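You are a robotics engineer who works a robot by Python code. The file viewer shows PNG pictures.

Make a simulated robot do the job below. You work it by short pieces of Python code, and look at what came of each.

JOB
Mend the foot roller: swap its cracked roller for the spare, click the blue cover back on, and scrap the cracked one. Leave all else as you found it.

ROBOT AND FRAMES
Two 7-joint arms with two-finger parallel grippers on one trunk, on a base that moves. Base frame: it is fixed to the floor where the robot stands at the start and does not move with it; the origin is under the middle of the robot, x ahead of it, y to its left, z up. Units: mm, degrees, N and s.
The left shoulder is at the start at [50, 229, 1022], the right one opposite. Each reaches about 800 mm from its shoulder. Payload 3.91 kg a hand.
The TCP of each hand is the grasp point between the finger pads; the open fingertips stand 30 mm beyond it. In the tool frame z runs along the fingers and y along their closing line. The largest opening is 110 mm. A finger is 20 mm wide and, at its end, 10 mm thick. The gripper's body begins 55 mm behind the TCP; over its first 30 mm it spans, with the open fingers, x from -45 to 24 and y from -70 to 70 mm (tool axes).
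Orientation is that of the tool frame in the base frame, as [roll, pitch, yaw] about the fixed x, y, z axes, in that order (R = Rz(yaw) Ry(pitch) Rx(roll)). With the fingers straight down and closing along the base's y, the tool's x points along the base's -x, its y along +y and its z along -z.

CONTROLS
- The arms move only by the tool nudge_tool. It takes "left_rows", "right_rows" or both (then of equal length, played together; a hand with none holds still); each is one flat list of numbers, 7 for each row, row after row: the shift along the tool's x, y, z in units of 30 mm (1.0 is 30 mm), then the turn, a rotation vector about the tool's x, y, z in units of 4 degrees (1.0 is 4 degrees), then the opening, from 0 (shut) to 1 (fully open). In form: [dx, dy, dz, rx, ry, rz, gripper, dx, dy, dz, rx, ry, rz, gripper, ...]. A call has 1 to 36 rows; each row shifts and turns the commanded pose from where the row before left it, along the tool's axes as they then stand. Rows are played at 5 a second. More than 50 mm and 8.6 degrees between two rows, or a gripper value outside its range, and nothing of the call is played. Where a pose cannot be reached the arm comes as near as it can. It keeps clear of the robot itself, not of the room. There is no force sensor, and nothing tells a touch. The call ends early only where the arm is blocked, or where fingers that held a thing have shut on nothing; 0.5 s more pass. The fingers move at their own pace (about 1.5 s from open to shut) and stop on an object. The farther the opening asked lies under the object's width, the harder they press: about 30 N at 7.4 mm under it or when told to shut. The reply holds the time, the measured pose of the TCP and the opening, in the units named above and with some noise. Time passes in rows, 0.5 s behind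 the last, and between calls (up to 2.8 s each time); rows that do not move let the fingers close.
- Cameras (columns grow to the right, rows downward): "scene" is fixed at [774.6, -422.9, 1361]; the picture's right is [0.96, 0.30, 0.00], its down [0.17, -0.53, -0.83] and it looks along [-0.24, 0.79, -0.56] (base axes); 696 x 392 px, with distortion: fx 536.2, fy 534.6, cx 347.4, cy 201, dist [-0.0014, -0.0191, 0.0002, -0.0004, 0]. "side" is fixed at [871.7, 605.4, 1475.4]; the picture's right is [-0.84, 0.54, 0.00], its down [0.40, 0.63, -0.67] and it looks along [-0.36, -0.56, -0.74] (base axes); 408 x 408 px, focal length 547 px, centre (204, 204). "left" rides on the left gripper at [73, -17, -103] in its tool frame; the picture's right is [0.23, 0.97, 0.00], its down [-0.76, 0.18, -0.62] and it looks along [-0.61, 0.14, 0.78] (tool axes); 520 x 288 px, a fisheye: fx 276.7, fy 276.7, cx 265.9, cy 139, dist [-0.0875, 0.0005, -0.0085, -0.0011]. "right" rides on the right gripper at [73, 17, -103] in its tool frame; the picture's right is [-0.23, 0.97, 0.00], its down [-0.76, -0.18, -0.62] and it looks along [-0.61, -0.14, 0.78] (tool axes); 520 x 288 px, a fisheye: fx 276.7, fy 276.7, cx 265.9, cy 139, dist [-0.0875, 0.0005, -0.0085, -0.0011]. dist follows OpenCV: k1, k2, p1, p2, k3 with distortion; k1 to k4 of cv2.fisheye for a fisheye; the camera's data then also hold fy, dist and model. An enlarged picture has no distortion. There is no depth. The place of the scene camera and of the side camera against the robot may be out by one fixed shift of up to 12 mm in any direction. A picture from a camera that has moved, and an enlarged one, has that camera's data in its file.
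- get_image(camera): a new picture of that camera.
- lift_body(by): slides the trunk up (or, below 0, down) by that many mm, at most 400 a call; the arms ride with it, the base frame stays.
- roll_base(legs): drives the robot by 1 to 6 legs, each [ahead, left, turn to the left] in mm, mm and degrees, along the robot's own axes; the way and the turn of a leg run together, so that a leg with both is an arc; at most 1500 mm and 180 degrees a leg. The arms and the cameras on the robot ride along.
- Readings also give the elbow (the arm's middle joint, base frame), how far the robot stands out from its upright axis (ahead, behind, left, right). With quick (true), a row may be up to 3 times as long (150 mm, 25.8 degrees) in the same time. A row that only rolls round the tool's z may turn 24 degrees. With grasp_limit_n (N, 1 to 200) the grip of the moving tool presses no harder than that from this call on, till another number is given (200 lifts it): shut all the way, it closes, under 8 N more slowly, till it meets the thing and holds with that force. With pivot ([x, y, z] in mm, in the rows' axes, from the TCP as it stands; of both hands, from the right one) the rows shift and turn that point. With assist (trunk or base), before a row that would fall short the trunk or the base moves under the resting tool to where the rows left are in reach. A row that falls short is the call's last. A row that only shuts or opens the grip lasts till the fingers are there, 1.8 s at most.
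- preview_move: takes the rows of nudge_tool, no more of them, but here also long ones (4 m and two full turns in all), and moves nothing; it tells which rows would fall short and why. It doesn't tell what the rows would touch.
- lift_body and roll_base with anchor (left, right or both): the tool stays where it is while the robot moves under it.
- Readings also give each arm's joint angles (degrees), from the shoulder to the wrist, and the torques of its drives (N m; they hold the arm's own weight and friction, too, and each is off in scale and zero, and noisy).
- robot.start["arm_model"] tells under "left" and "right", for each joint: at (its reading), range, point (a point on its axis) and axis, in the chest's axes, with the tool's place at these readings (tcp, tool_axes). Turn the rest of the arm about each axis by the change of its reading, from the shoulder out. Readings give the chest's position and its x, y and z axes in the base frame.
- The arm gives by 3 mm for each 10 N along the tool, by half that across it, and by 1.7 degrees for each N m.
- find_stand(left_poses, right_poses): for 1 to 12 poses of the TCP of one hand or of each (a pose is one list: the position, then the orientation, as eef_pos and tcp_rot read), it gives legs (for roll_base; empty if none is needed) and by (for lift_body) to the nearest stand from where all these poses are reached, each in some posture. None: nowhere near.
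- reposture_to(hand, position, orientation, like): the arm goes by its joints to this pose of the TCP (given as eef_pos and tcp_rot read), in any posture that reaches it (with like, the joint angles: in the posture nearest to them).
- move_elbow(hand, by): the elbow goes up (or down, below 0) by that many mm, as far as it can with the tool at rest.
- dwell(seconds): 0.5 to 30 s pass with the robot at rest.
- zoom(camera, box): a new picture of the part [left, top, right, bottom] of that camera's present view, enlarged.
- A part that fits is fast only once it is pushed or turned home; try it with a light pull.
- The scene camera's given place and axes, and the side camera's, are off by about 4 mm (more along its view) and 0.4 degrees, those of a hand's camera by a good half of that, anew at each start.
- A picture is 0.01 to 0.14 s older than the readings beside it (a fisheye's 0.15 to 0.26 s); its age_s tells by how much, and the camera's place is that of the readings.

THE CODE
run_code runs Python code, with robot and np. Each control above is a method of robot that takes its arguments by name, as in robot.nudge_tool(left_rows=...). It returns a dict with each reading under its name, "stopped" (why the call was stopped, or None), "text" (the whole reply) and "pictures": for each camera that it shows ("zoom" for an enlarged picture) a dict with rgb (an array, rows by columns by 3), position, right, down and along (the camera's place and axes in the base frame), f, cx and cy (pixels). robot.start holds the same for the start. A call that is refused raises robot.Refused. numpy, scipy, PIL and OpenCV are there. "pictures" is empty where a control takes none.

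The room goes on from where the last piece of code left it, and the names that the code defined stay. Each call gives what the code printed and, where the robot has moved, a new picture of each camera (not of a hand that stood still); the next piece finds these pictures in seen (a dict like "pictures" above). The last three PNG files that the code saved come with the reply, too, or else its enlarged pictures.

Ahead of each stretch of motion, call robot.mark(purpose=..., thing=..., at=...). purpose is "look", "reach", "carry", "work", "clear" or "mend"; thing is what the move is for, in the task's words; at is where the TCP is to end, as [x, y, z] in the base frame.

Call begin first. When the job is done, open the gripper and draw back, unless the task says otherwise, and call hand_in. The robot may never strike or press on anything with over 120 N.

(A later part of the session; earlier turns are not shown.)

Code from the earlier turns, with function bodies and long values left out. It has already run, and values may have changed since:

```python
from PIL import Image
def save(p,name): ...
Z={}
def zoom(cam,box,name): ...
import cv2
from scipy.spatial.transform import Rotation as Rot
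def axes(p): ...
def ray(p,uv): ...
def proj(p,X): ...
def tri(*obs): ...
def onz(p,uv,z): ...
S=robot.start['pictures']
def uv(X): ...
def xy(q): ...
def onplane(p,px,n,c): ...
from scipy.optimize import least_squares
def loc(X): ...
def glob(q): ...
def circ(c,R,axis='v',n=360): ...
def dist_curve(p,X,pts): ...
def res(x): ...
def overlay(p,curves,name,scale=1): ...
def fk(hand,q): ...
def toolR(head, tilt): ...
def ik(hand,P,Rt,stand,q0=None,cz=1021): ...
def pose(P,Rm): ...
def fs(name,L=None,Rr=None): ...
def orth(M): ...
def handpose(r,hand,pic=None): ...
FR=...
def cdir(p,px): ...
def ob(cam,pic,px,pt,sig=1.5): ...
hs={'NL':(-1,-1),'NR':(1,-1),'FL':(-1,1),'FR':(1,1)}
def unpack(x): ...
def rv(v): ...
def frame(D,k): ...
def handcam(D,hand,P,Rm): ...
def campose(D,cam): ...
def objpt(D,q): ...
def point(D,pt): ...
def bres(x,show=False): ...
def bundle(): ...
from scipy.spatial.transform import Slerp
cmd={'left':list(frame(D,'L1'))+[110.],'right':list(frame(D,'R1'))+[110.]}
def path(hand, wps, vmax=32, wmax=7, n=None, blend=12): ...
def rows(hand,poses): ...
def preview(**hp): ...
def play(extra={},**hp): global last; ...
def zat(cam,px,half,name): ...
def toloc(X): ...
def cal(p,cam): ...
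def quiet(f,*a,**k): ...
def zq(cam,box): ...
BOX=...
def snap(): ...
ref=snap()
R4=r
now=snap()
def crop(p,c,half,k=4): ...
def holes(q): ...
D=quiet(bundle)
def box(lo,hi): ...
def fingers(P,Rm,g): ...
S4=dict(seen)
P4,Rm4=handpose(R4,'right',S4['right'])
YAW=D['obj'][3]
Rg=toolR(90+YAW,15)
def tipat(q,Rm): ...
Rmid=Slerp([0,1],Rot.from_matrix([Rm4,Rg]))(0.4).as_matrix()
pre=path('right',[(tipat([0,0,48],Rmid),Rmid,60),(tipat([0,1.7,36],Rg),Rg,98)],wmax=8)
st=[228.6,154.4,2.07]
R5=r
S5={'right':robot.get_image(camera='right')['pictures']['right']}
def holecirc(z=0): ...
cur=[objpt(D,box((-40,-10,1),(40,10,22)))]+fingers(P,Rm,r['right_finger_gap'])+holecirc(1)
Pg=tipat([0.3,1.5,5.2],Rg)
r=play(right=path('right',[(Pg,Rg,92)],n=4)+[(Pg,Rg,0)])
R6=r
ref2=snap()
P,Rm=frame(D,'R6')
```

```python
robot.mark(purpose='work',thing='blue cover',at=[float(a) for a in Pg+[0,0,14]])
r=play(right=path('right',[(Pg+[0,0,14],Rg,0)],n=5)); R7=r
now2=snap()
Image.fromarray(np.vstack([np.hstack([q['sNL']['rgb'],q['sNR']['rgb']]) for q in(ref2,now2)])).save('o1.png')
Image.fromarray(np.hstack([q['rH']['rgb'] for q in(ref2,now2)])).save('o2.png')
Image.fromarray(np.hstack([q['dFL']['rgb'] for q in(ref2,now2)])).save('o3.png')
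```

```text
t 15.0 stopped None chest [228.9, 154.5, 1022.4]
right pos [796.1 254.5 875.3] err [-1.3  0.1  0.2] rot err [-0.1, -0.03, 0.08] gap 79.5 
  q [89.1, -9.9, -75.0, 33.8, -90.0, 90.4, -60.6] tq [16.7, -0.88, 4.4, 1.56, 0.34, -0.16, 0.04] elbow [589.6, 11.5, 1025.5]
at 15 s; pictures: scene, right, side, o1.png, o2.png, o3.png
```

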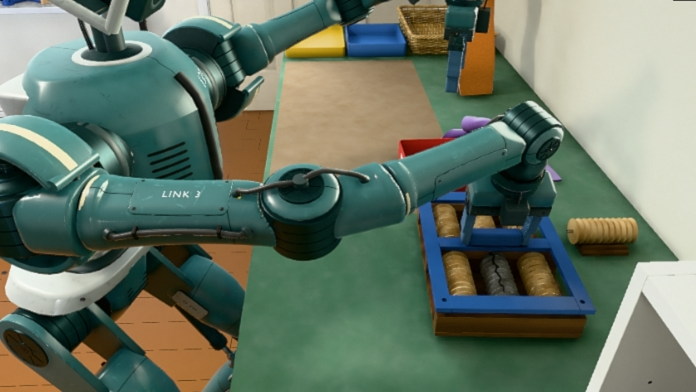

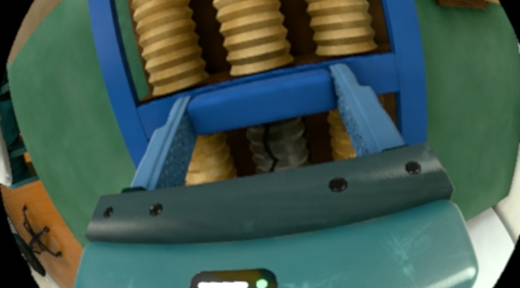

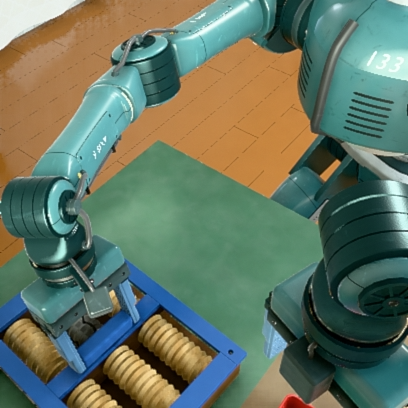

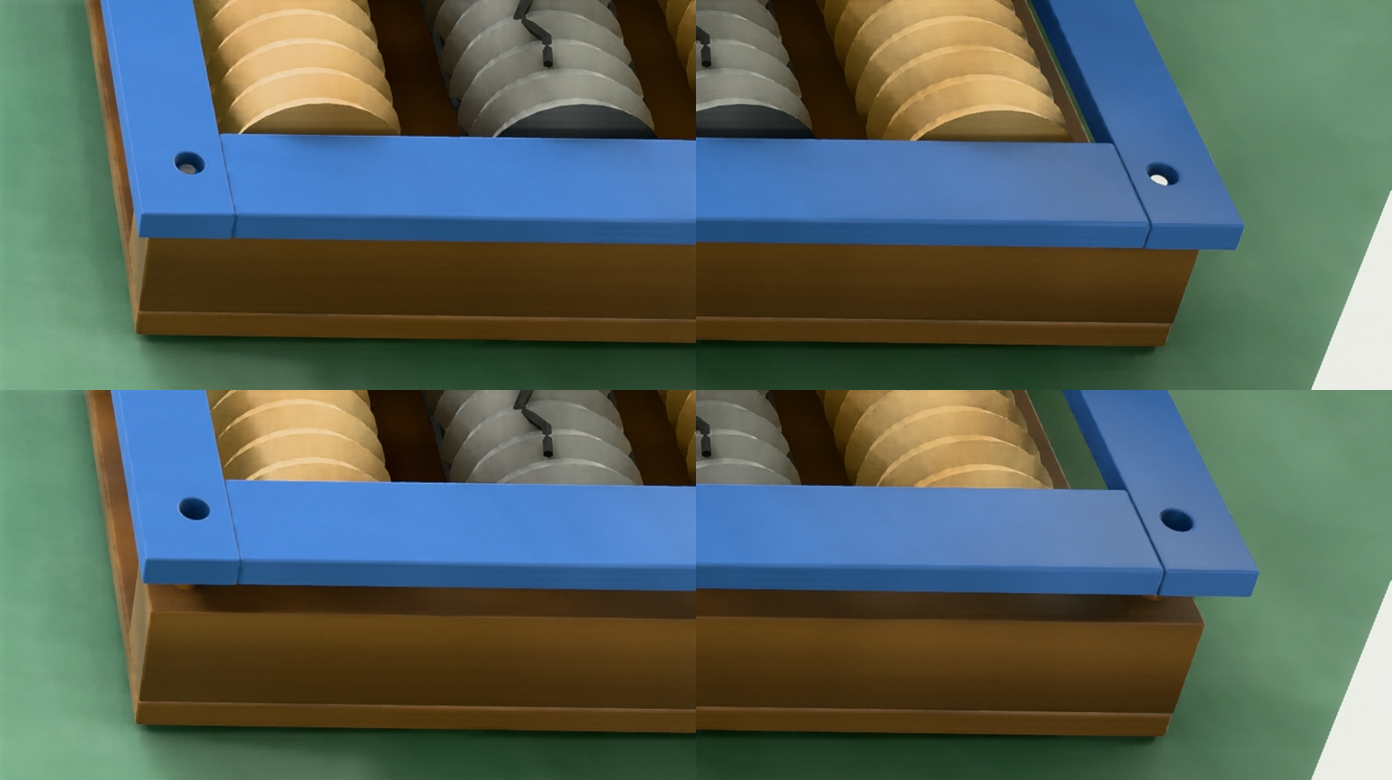

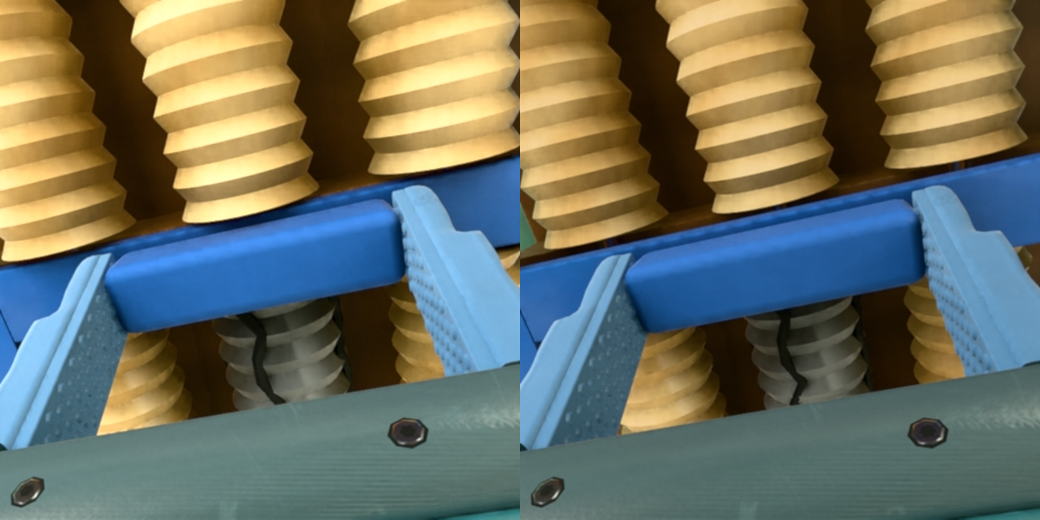

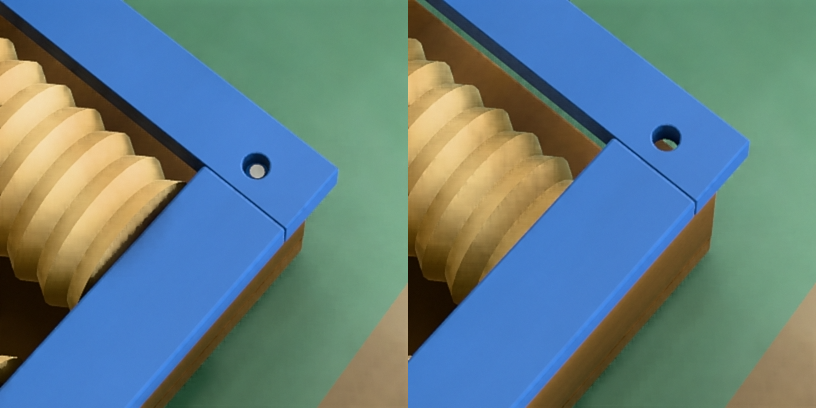

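```python
Pw=xy([615,-185,912])
ps=path('right',[(Pg+[0,0,51],Rg,0),(Pw,Rg,0)],vmax=28,blend=10); print(len(ps),[np.round(p[0]-Pg).tolist() for p in ps[:4]])
if 'every row' in preview(right=ps)['text']:
    robot.mark(purpose='carry',thing='blue cover',at=[float(a) for a in Pw])
    r=play(right=ps); R8=r
    bare=snap()
    Z['f_s']=zq('scene',[425,235,595,330]);Z['f_d']=zq('side',[20,255,140,375])
    save(Z['f_s'],'o1.png');overlay(Z['f_d'],[],'o2.png',2)
    Image.fromarray(np.hstack([q['rH']['rgb'] for q in(ref2,bare)])).save('o3.png')
```

```text
15 [[-0.0, -0.0, 23.0], [-0.0, -1.0, 40.0], [-8.0, -14.0, 51.0], [-21.0, -36.0, 51.0]]
every row is in reach
t 18.3 stopped None chest [228.7, 154.5, 1022.5]
right pos [639.4  -6.4 914.2] err [-2.8  0.8  2.2] rot err [-0.07, -0.12, 0.15] gap 79.5 
  q [79.5, 50.5, -62.6, 111.9, -78.7, 99.3, -41.7] tq [11.24, 0.2, 6.55, 0.48, 0.18, -0.19, 0.14] elbow [503.0, -290.0, 992.8]
at 18 s; pictures: scene, right, side, o1.png, o2.png, o3.png
```

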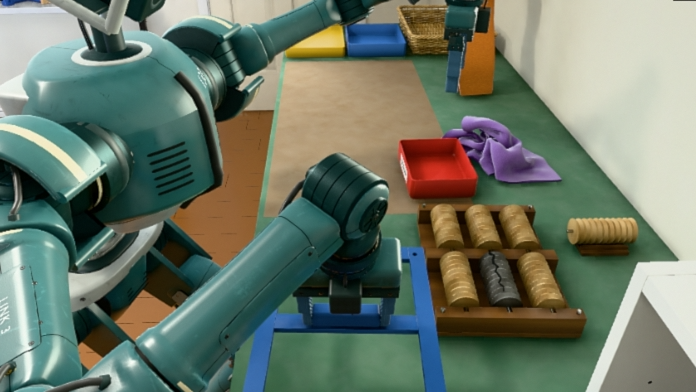

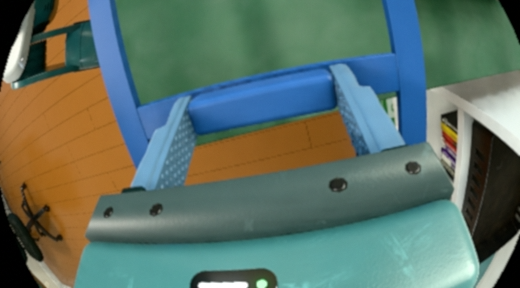

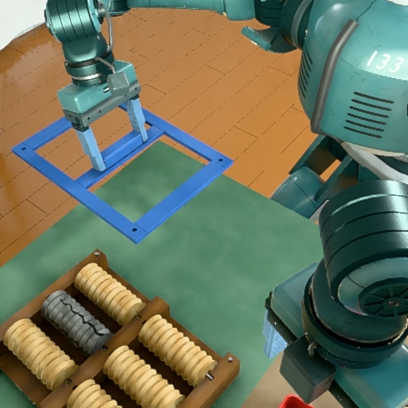

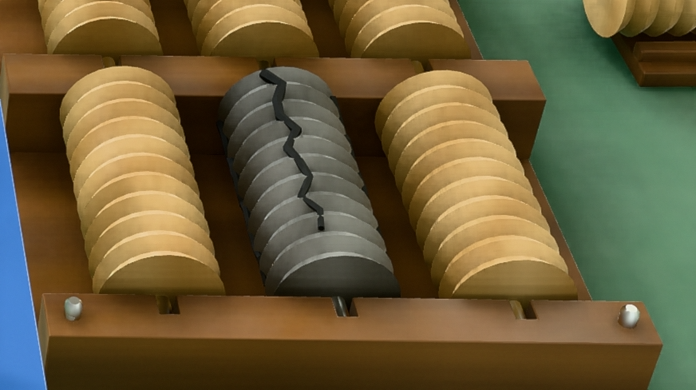

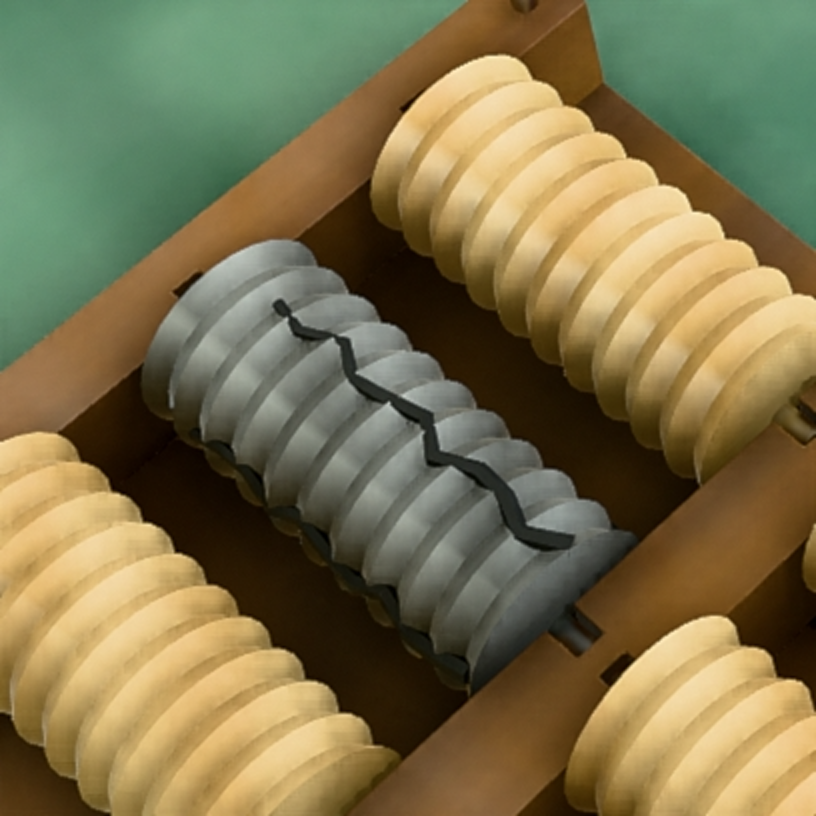

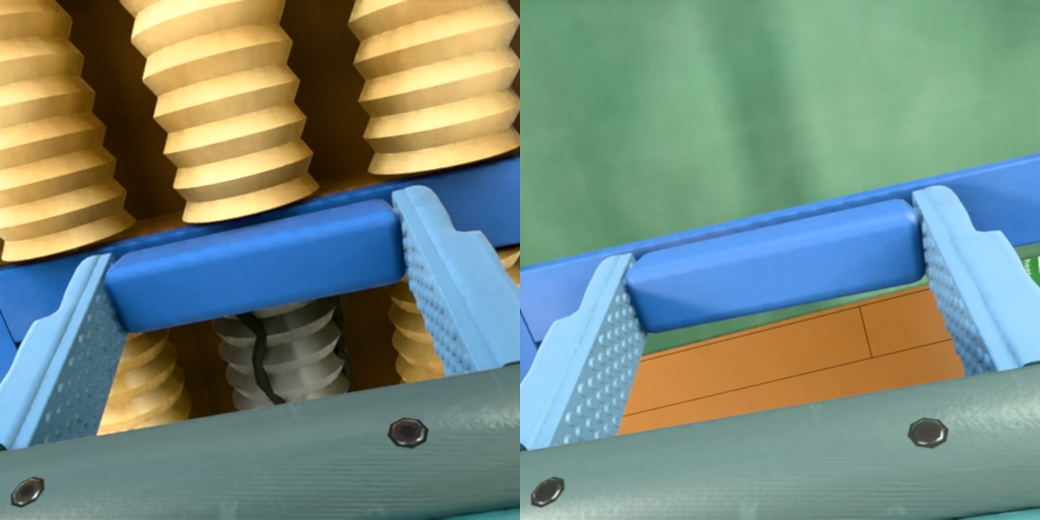

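```python
Z['g_s']=zq('scene',[480,290,540,325]);Z['g_d']=zq('side',[80,322,135,377])
Z['g_l']=zq('left',[130,105,200,180])
def lz(p,cam,px,z): return toloc(onz(cal(p,cam),px,D['obj'][2]+z))
def res(x):
    R,h,pit,v0,v1,u0=x; r=[]
    def dc(n,cam,c,pts): return dist_curve(cal(Z[n],cam),objpt(D,circ((c[0]+u0,c[1],h),R,n=2000)),pts)
    r+=dc('nearl','scene',(-pit,-v0),[(318,101),(380,117),(238,133)])
    r+=dc('nearl','scene',(0,-v0),[(575,105),(497,137)])
    r+=dc('nearr','scene',(pit,-v0),[(290,108),(214,140),(375,141)])
    r+=dc('handle','scene',(-pit,-v1),[(120,200),(55,232),(190,225)])
    r+=dc('handle','scene',(pit,-v1),[(560,205),(470,270),(620,232)])
    r+=dc('s_c1','side',(-pit,-v0),[(172,171),(75,270),(110,200)])
    r+=dc('s_handle','side',(0,v1),[(268,209),(180,308),(213,248)])
    return r
s=least_squares(res,[22,-13,59,114,15,0]);print(s.x,np.array(res(s.x)))
RR,HH,PIT,V0,V1,_=s.x
def rect(u0,u1,v0,v1,z): return np.array([(u0,v0,z),(u1,v0,z),(u1,v1,z),(u0,v1,z),(u0,v0,z)],float)
cur=[objpt(D,circ((0,v,HH),RR)) for v in(-V0,-V1)]+[objpt(D,rect(-3.4,3.4,-126,-116,-8)),objpt(D,rect(-3.4,3.4,-13,-3,-8))]
overlay(cal(Z['g_s'],'scene'),cur,'o1.png',2);overlay(cal(Z['g_d'],'side'),cur,'o2.png',2)
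# spare fit
def rollercirc(c,a,s_,R,n=720):
    a=np.array(a,float);a/=np.linalg.norm(a); e1=np.cross(a,[0,0,1.]);e1/=np.linalg.norm(e1);e2=np.cross(e1,a);t=np.linspace(0,2*np.pi,n)
    return c+a*s_+R*(np.outer(np.cos(t),e1)+np.outer(np.sin(t),e2))
LH=(V0-V1)/2
def res(x):
    c=x[:3];a=[np.cos(np.radians(x[3])),np.sin(np.radians(x[3])),0];r=[]
    n=rollercirc(c,a,-LH,RR,2000);f=rollercirc(c,a,LH,RR,2000)
    r+=dist_curve(cal(Z['z2'],'scene'),n,[(188,113),(194,239),(164,165),(217,185)])
    r+=dist_curve(cal(Z['z2'],'scene'),f,[(508,180),(470,110),(480,235)])
    r+=dist_curve(cal(Z['a_lFR'],'L1'),n,[(121,305),(298,262),(245,229),(180,346)])
    r+=dist_curve(cal(Z['a_rsp'],'R1'),n,[(94,182),(243,187),(168,144),(170,226)])
    r+=dist_curve(cal(Z['a_rsp'],'R1'),f,[(168,355),(220,330)])
    return r
s=least_squares(res,[970.5,391,809,18.4]);print('spare',s.x,np.array(res(s.x))); SP=s.x
a=np.array([np.cos(np.radians(SP[3])),np.sin(np.radians(SP[3])),0]); print('pin',(D['f_pin']-SP[:3])@a)
overlay(cal(Z['z2'],'scene'),[rollercirc(SP[:3],a,s_,RR) for s_ in(-LH,LH)]+[rollercirc(SP[:3],a,-60,2.5)],'o3.png',2)
for n,p1,p2 in [('bin -u-v',(216,294),(8,30)),('bin +u-v',(478,287),(72,372)),('bin +u+v',(397,127),(438,335))]:
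    X,e=tri((cal(Z['bin'],'scene'),p1),(cal(Z['a_lbin'],'L1'),p2)); print(n,X,e,toloc(X))
print('table',tri((cal(S['scene'],'scene'),(264,216.5)),(cal(S['side'],'side'),(355,251))), tri((cal(Z['nearl'],'scene'),(134,332)),(cal(Z['a_rNL'],'R1'),(98,119))))
```

```text
[ 21.5 -13.   59.7 114.5  14.9  -0.4] [0.5 1.5 1.2 0.6 0.5 0.4 1.1 0.3 0.3 0.4 1.7 0.3 0.7 0.2 0.5 0.9 1.1 0.3
 1.  0.9]
spare [970.4 391.3 809.1  18.6] [0.8 2.4 0.6 1.6 1.4 0.6 2.2 1.5 0.9 2.5 5.7 1.7 1.8 3.1 0.6 1.9 1.6]
pin -59.56949301645645
bin -u-v [632.7 429.4 823.4] [0.8, 0.8] [-108.5  208.    -3.5]
bin +u-v [753.8 475.  823.6] [0.8, 0.8] [ 20.5 217.7  -3.3]
bin +u+v [692.9 631.9 824.3] [0.6, 0.6] [  6.2 385.4  -2.6]
table (array([387.4, 293.1, 779.3]), [0.4, 0.4]) (array([736.3, 100.8, 781.3]), [0.4, 0.4])
at 18 s; pictures: o1.png, o2.png, o3.png
```

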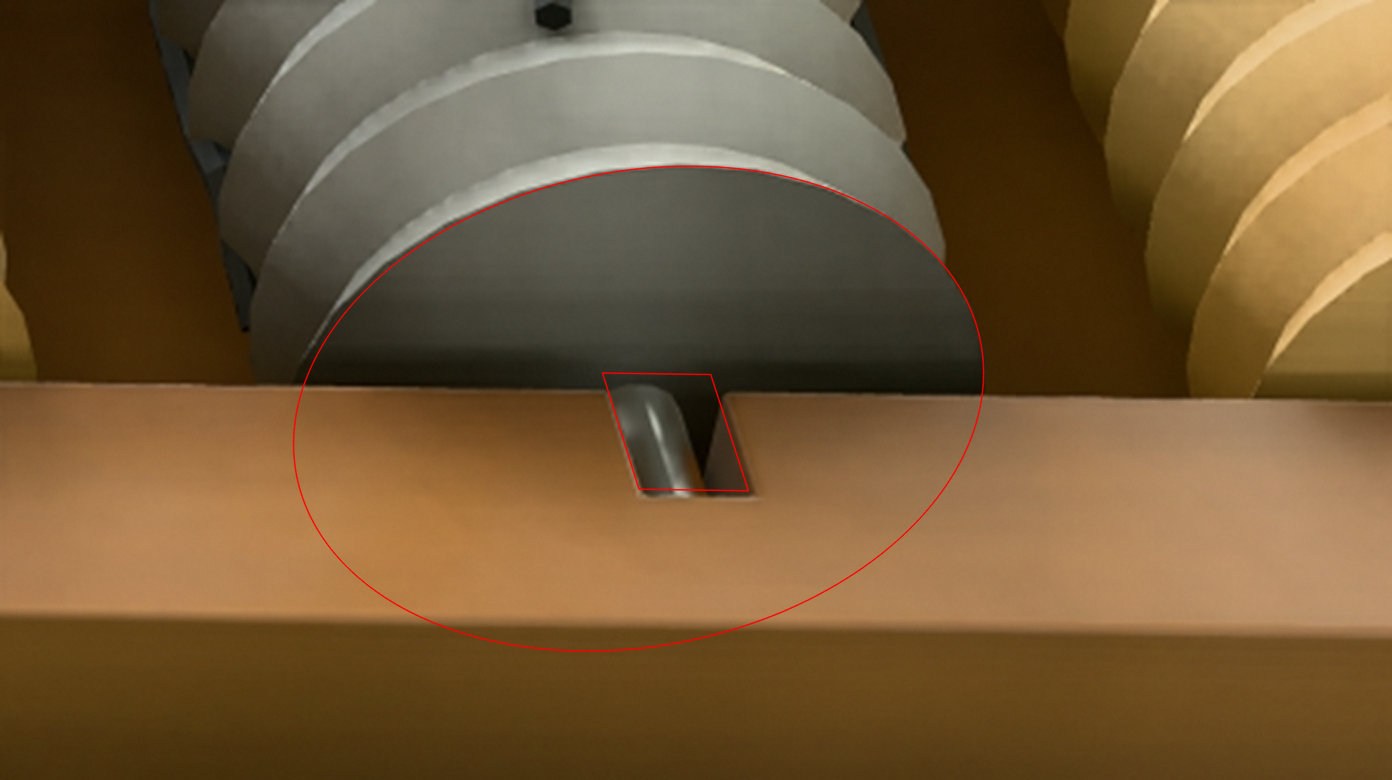

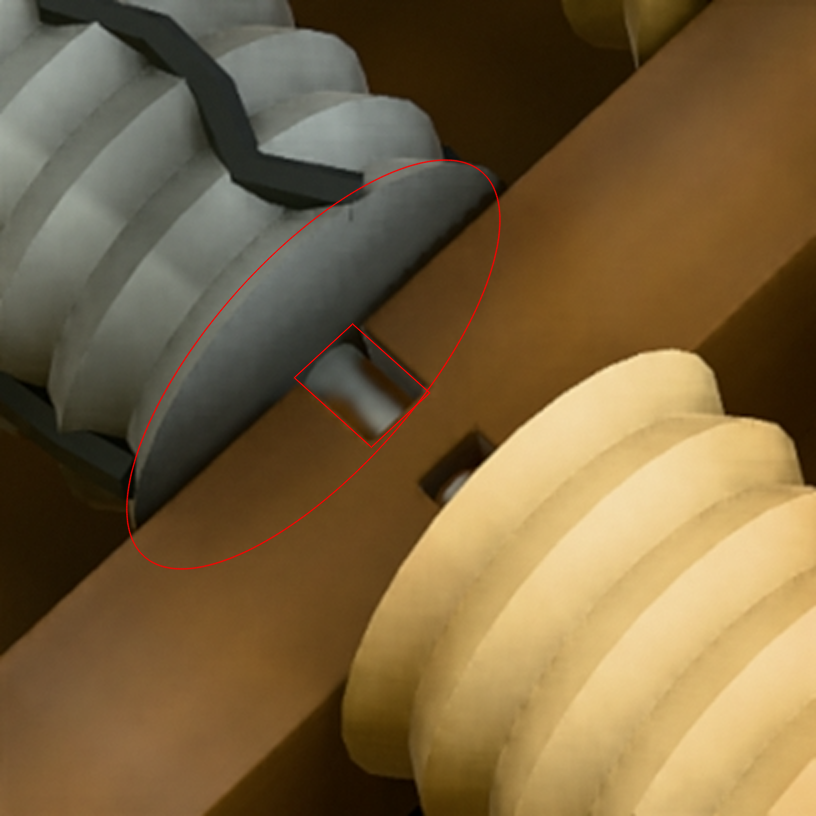

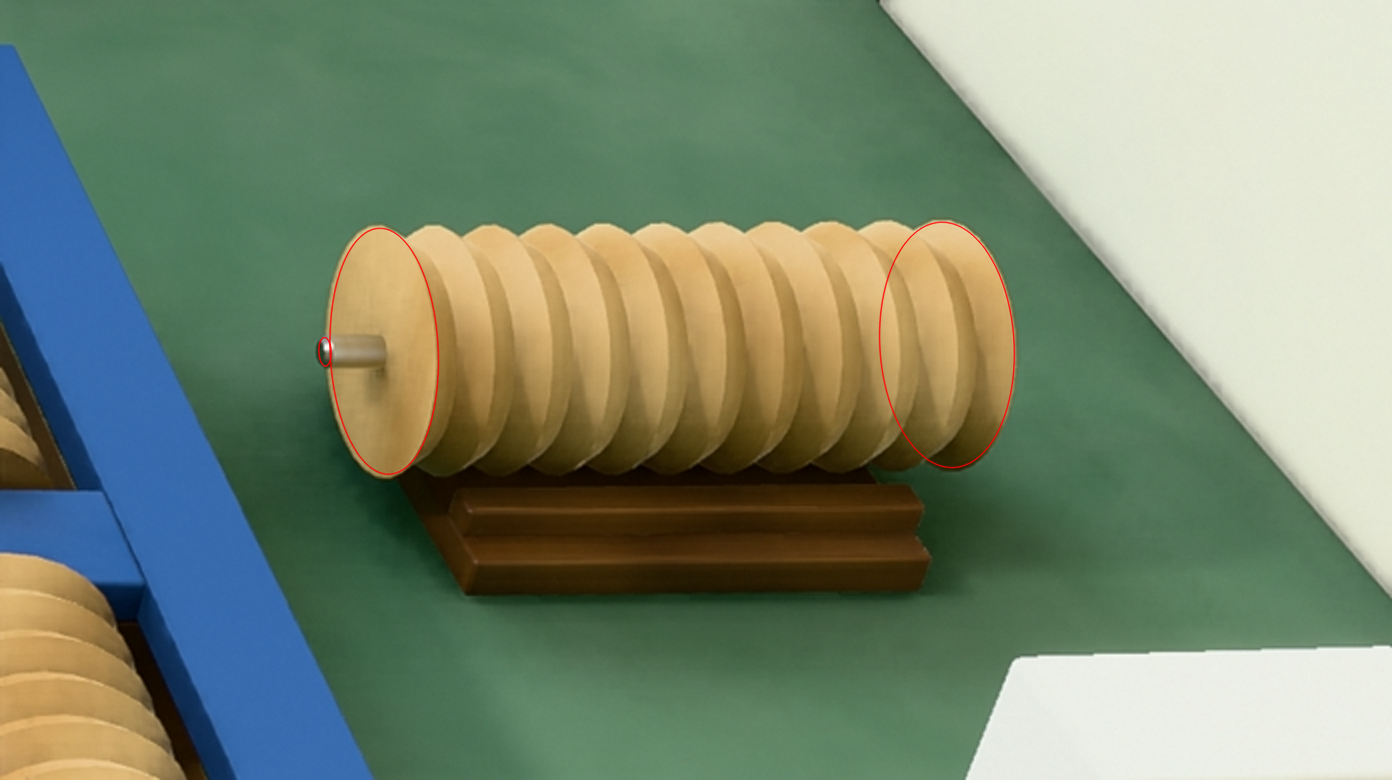

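```python
RR=21.8; LH=50; VC=-64.9
Rc=toolR(YAW-90,0)
Pc=tipat([0,VC,HH-12],Rc)
pre=path('left',[(Pc+[-8,20,110],toolR(YAW-100,0),50),(Pc+[0,0,46],Rc,49.3)],vmax=36,wmax=7.8); print(len(pre))
if 'every row' in preview(left=pre+[(Pc,Rc,49.3)])['text']:
    robot.mark(purpose='reach',thing='cracked roller',at=[float(a) for a in Pc])
    r=play(left=pre); R9=r
    Z['h_l']=zq('left',[150,0,390,180]);Z['h_s']=zq('scene',[440,215,570,320]);Z['h_d']=zq('side',[10,250,140,380])
    FR['L9']=('left',)+handpose(R9,'left',Z['h_l']); D['L9']=np.zeros(6)
    P,Rm=frame(D,'L9'); print('tip',toloc(P+30*Rm[:,2]),P-cmd['left'][0])
    SL=[objpt(D,rect(-3.4,3.6,-126.5,-117.2,-8)),objpt(D,rect(-3.4,3.6,-12.8,-3.2,-8))]
    cur=fingers(P,Rm,r['left_finger_gap'])+SL+[objpt(D,circ((0,VC+v,HH),RR)) for v in(-50,0,50)]
    overlay(cal(Z['h_s'],'scene'),cur,'o1.png',2);overlay(cal(Z['h_d'],'side'),cur,'o2.png',2);overlay(cal(Z['h_l'],'L9'),cur,'o3.png',2)
```

```text
16
every row is in reach
t 22.0 stopped None chest [228.7, 154.5, 1022.2]
left pos [816.3 200.6 875.6] err [ 2.7  2.6 -2.3] rot err [0.29, 0.08, 0.08] gap 50.7 
  q [99.9, 0.6, -103.3, 44.8, -73.8, 88.2, -32.9] tq [17.03, 0.78, 3.13, -0.33, -0.26, -0.27, -0.03] elbow [577.5, 379.6, 1072.4]
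tip [  3.2 -64.3  18.8] [ 3.   1.3 -2.2]
at 22 s; pictures: scene, left, side, o1.png, o2.png, o3.png
```

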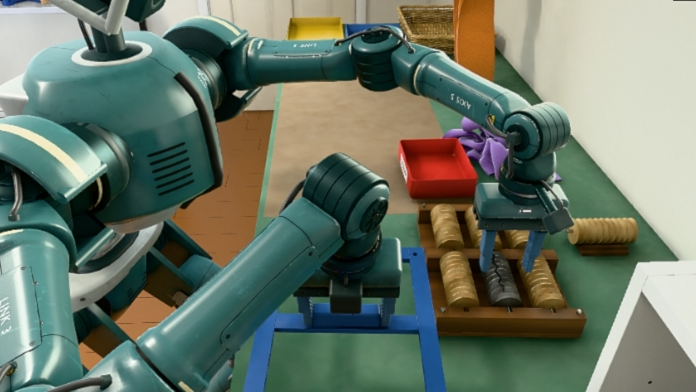

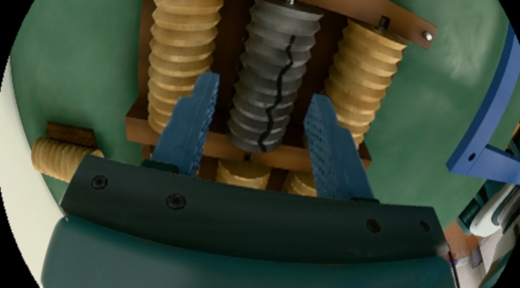

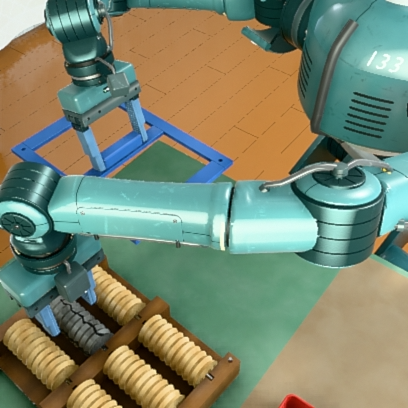

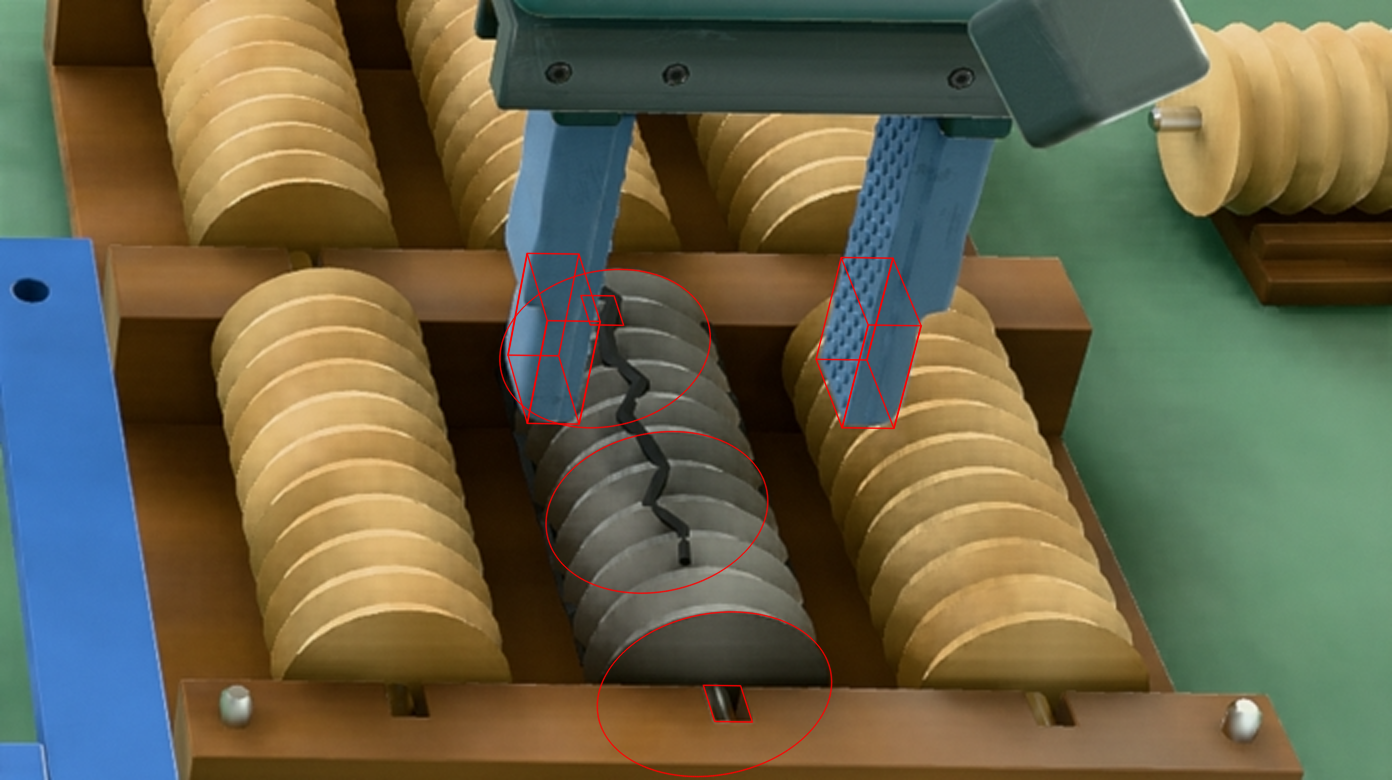

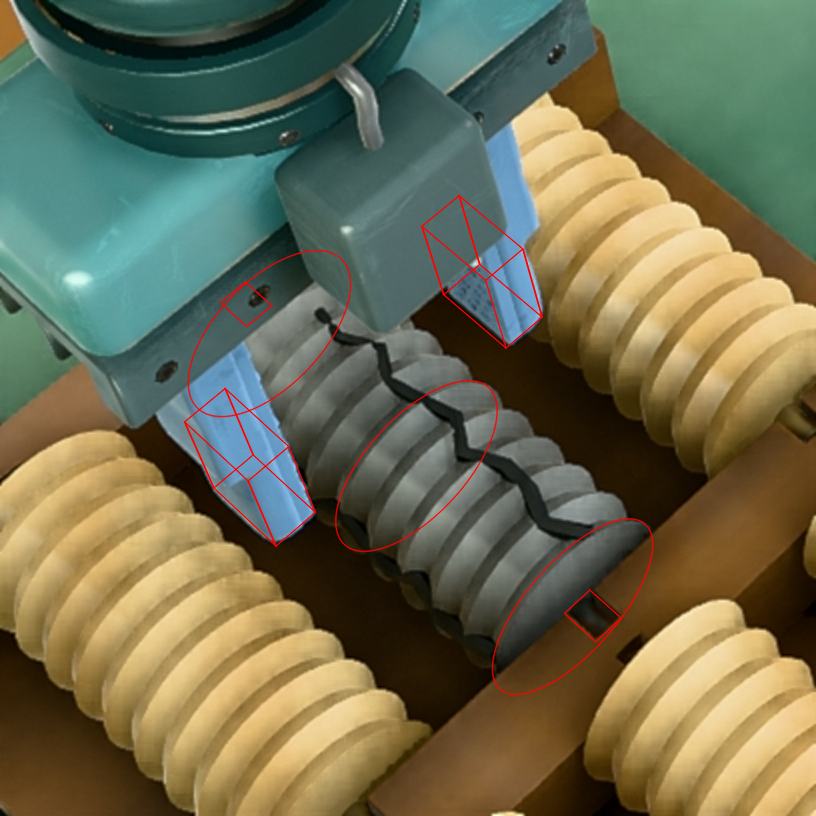

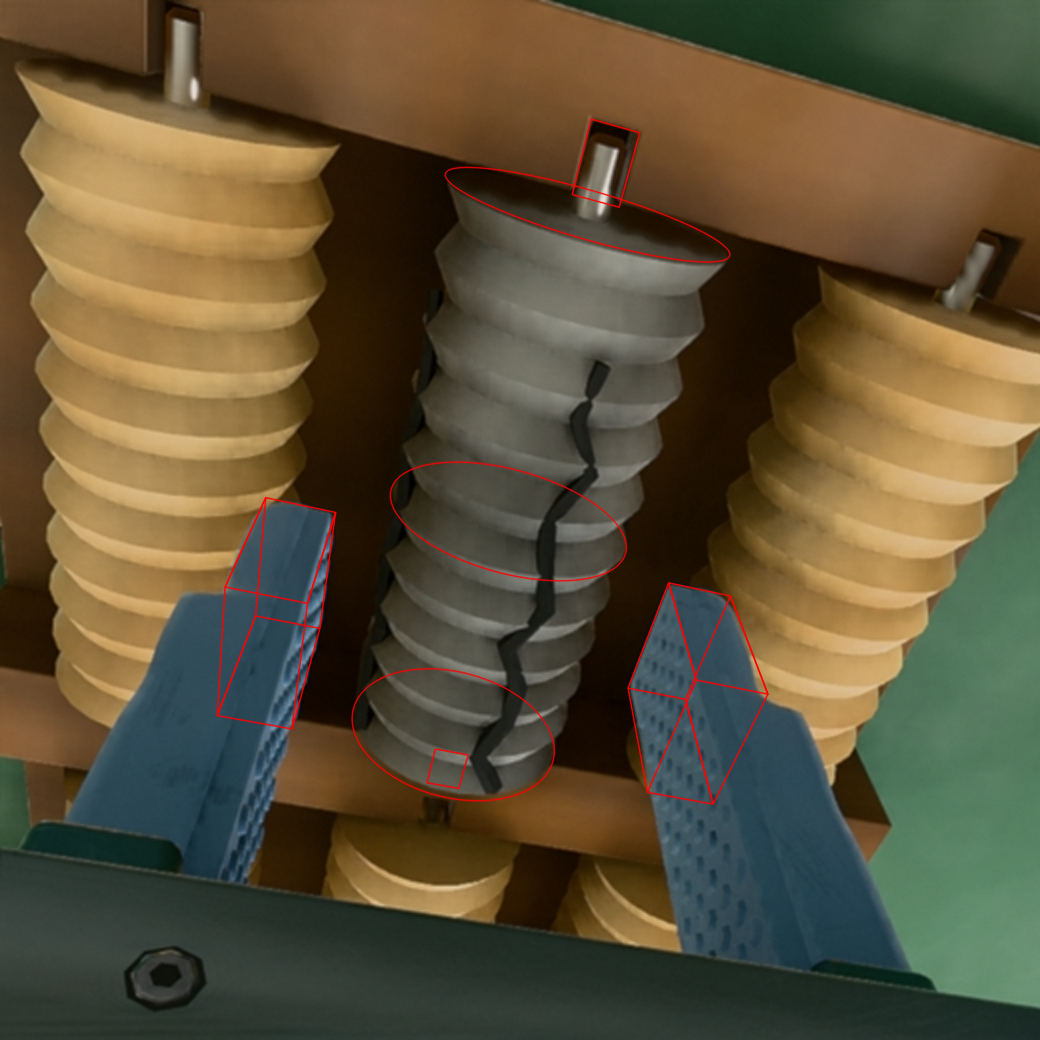

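```python
cmd['left'][0]=P.copy(); cmd['left'][1]=Rm.copy()
ps=path('left',[(Pc+[0,0,28],Rc,49.3),(Pc,Rc,49.3)],n=5,blend=4)+[(Pc,Rc,0)]
r=play(left=ps); R10=r
def lookL(r,name,extra=[],sb=[440,215,570,320],db=[10,250,140,380],lb=[150,0,390,180]):
    Z[name+'_l']=zq('left',lb);Z[name+'_s']=zq('scene',sb);Z[name+'_d']=zq('side',db)
    FR[name]=('left',)+handpose(r,'left',Z[name+'_l']); D[name]=np.zeros(6)
    P,Rm=frame(D,name); print('tip',toloc(P+30*Rm[:,2]),'P-cmd',P-cmd['left'][0])
    cur=fingers(P,Rm,r['left_finger_gap'])+(extra(P,Rm) if callable(extra) else extra)
    overlay(cal(Z[name+'_s'],'scene'),cur,'o1.png',2);overlay(cal(Z[name+'_d'],'side'),cur,'o2.png',2);overlay(cal(Z[name+'_l'],name),cur,'o3.png',2)
    return P,Rm
P,Rm=lookL(r,'L10',SL+[objpt(D,circ((0,VC+v,HH),RR)) for v in(-50,50)])
```

```text
t 24.2 stopped None chest [228.9, 154.6, 1022.1]
left pos [812.2 198.  832.7] err [-1.4  0.   0.8] rot err [-0.14, -0.25, 0.08] gap 42.4 
  q [96.2, 2.1, -104.5, 48.6, -75.8, 83.2, -30.7] tq [15.94, -0.15, 3.5, 0.23, 0.24, 0.1, -0.04] elbow [581.7, 386.3, 1053.3]
tip [ -0.7 -64.9 -24.7] P-cmd [-0.9 -0.2  0.3]
at 24 s; pictures: scene, left, side, o1.png, o2.png, o3.png
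```

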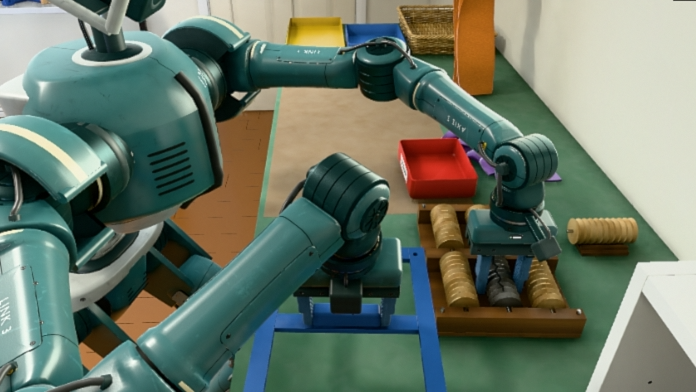

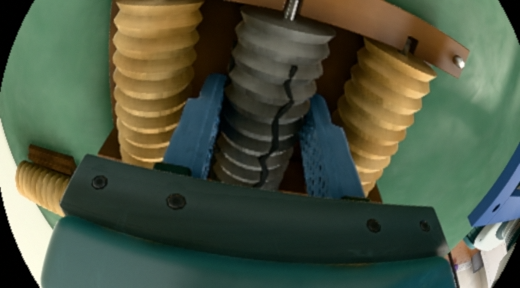

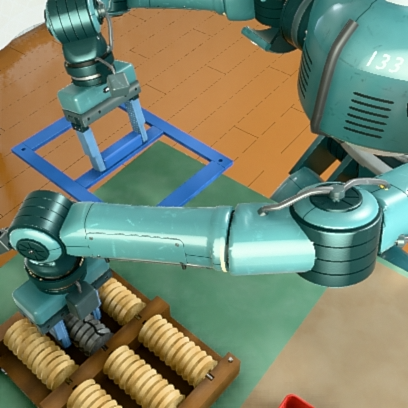

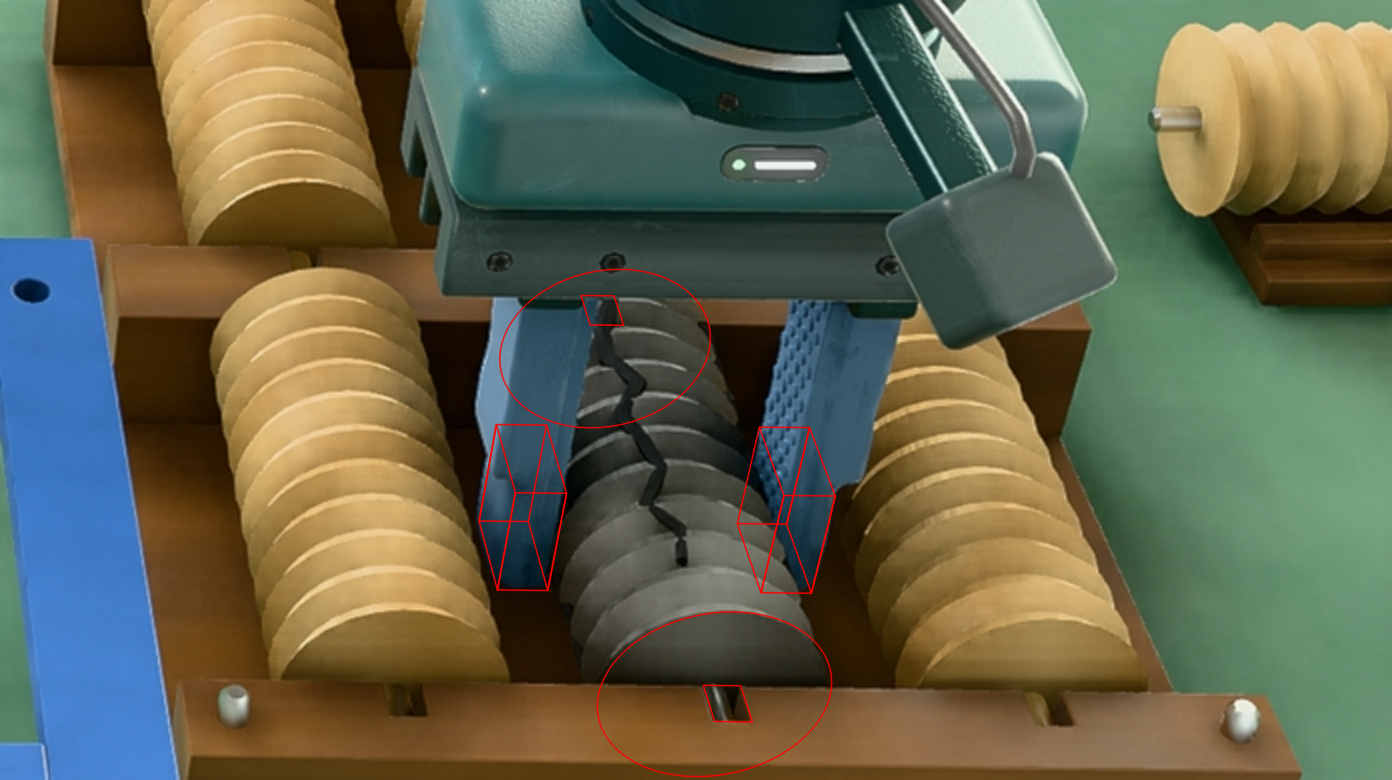

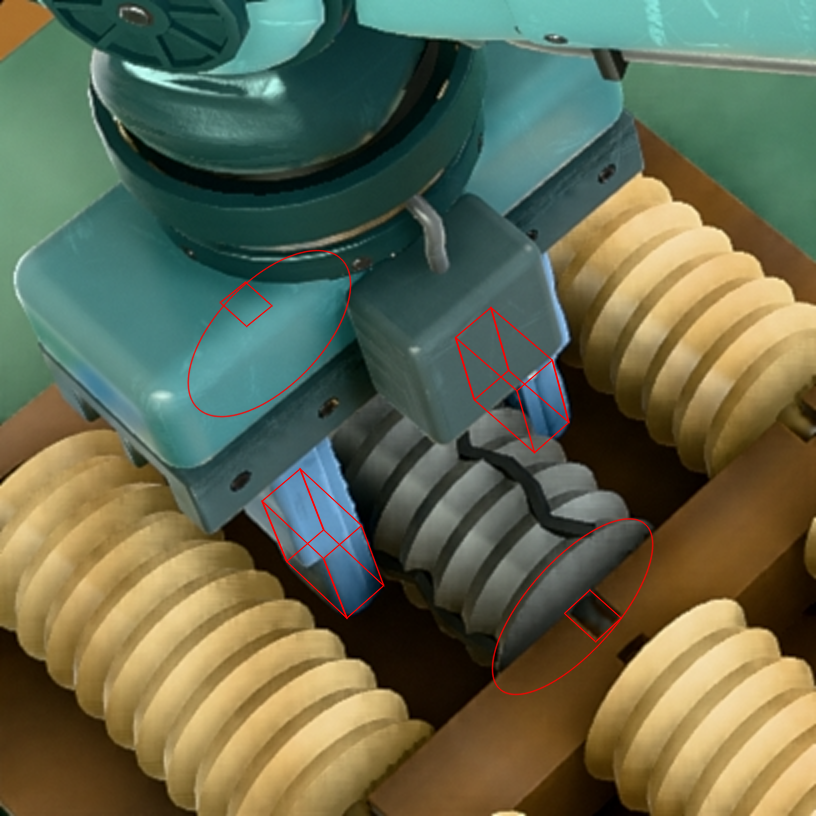

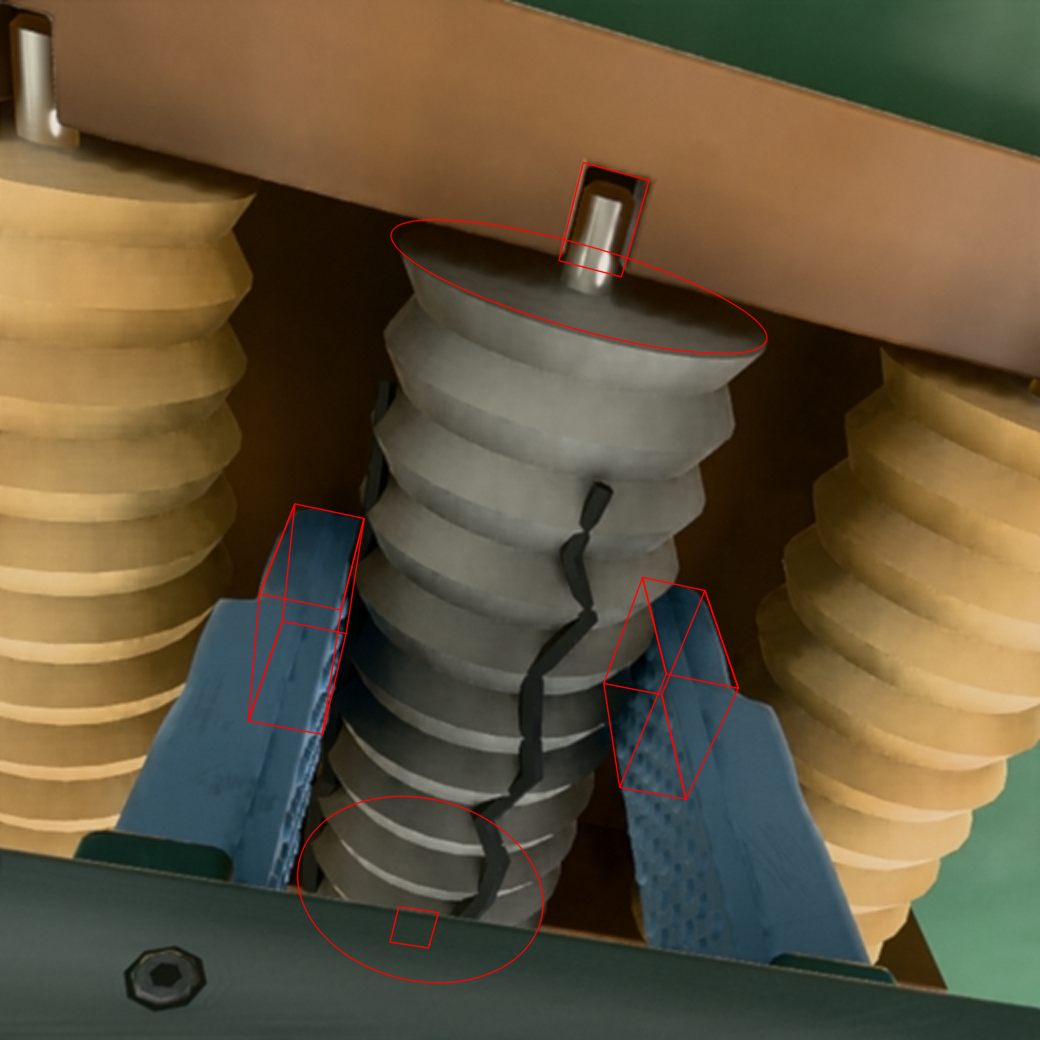

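```python
Ppark=xy([660,255,820.1])
def shift(a,b,c,half=30,s=25):
    A=cv2.cvtColor(a['rgb'],cv2.COLOR_RGB2BGR).astype(np.float32);Bm=cv2.cvtColor(b['rgb'],cv2.COLOR_RGB2BGR).astype(np.float32)
    x,y=map(int,c);T=A[y-half:y+half,x-half:x+half];y0=max(0,y-half-s);x0=max(0,x-half-s);I=Bm[y0:y+half+s,x0:x+half+s]
    m=cv2.matchTemplate(I,T,cv2.TM_CCOEFF_NORMED);_,v,_,(i,j)=cv2.minMaxLoc(m)
    def sub(a,b,c): return 0.5*(a-c)/(a-2*b+c)
    dx=sub(*m[j,i-1:i+2]) if 0<i<m.shape[1]-1 else 0; dy=sub(*m[j-1:j+2,i]) if 0<j<m.shape[0]-1 else 0
    return round(float(x0+i+dx-(x-half)),2),round(float(y0+j+dy-(y-half)),2),round(v,3)
up=path('left',[(Pc+[0,0,26],Rc,0)],n=4)
keep=cmd['left']; cmd['left']=list(up[-1])
go=path('left',[(Pc+[0,0,68],Rc,0),(Ppark+[0,0,78],Rc,0),(Ppark+[0,0,4],Rc,0)],vmax=34,blend=14); cmd['left']=keep
print([toloc(p[0]-[0,0,40.1]).round().tolist() for p in go])
if 'every row' in preview(left=up+go)['text']:
    robot.mark(purpose='carry',thing='cracked roller',at=[float(a) for a in Ppark])
    r=play(left=up)
    sh=shift(bare['sNR'],zq(*BOX['sNR']),(465,330)); print('frame shift px',sh)
    if r['stopped'] is None and abs(sh[0])<6 and abs(sh[1])<6 and sh[2]>0.9:
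        r=play(left=go); R11=r
        P,Rm=lookL(r,'L11',lambda P,Rm:[rollercirc(P+18.3*Rm[:,2],Rm[:,0],s_,RR) for s_ in(-50,50)],sb=[310,140,440,230],db=[250,290,370,408])
        print(P)
```

```text
[[-0.0, -65.0, 2.0], [-1.0, -63.0, 21.0], [-12.0, -45.0, 33.0], [-29.0, -17.0, 33.0], [-46.0, 11.0, 32.0], [-62.0, 39.0, 32.0], [-79.0, 66.0, 32.0], [-96.0, 94.0, 32.0], [-113.0, 122.0, 32.0], [-130.0, 150.0, 32.0], [-146.0, 178.0, 31.0], [-163.0, 206.0, 31.0], [-174.0, 224.0, 20.0], [-175.0, 226.0, -10.0], [-175.0, 226.0, -32.0], [-175.0, 226.0, -43.0]]
every row is in reach
t 25.3 stopped None chest [228.8, 154.5, 1022.1]
left pos [810.6 197.9 859. ] err [-3.  -0.1  1.1] rot err [-0.29, -0.08, 0.08] gap 42.4 
  q [98.5, 2.2, -103.4, 48.6, -74.8, 85.7, -30.8] tq [16.96, -0.25, 3.7, -0.94, -0.14, -0.12, -0.1] elbow [577.3, 389.6, 1065.2]
frame shift px (-2.33, 0.18, 0.989)
t 28.9 stopped None chest [228.9, 154.6, 1021.9]
left pos [559.9 431.4 823.1] err [-3.5  3.4 -1. ] rot err [-0.19, -0.06, 0.08] gap 42.4 
  q [109.4, 68.7, -113.7, 130.2, -88.2, 81.1, -15.8] tq [8.63, -2.2, 4.51, 0.91, -0.21, -0.24, -0.06] elbow [382.8, 673.2, 1057.3]
tip [-178.2  230.   -34.2] P-cmd [-3.8  3.  -1.4]
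[559.6 431.  822.7]
at 29 s; pictures: scene, left, side, o1.png, o2.png, o3.png
```

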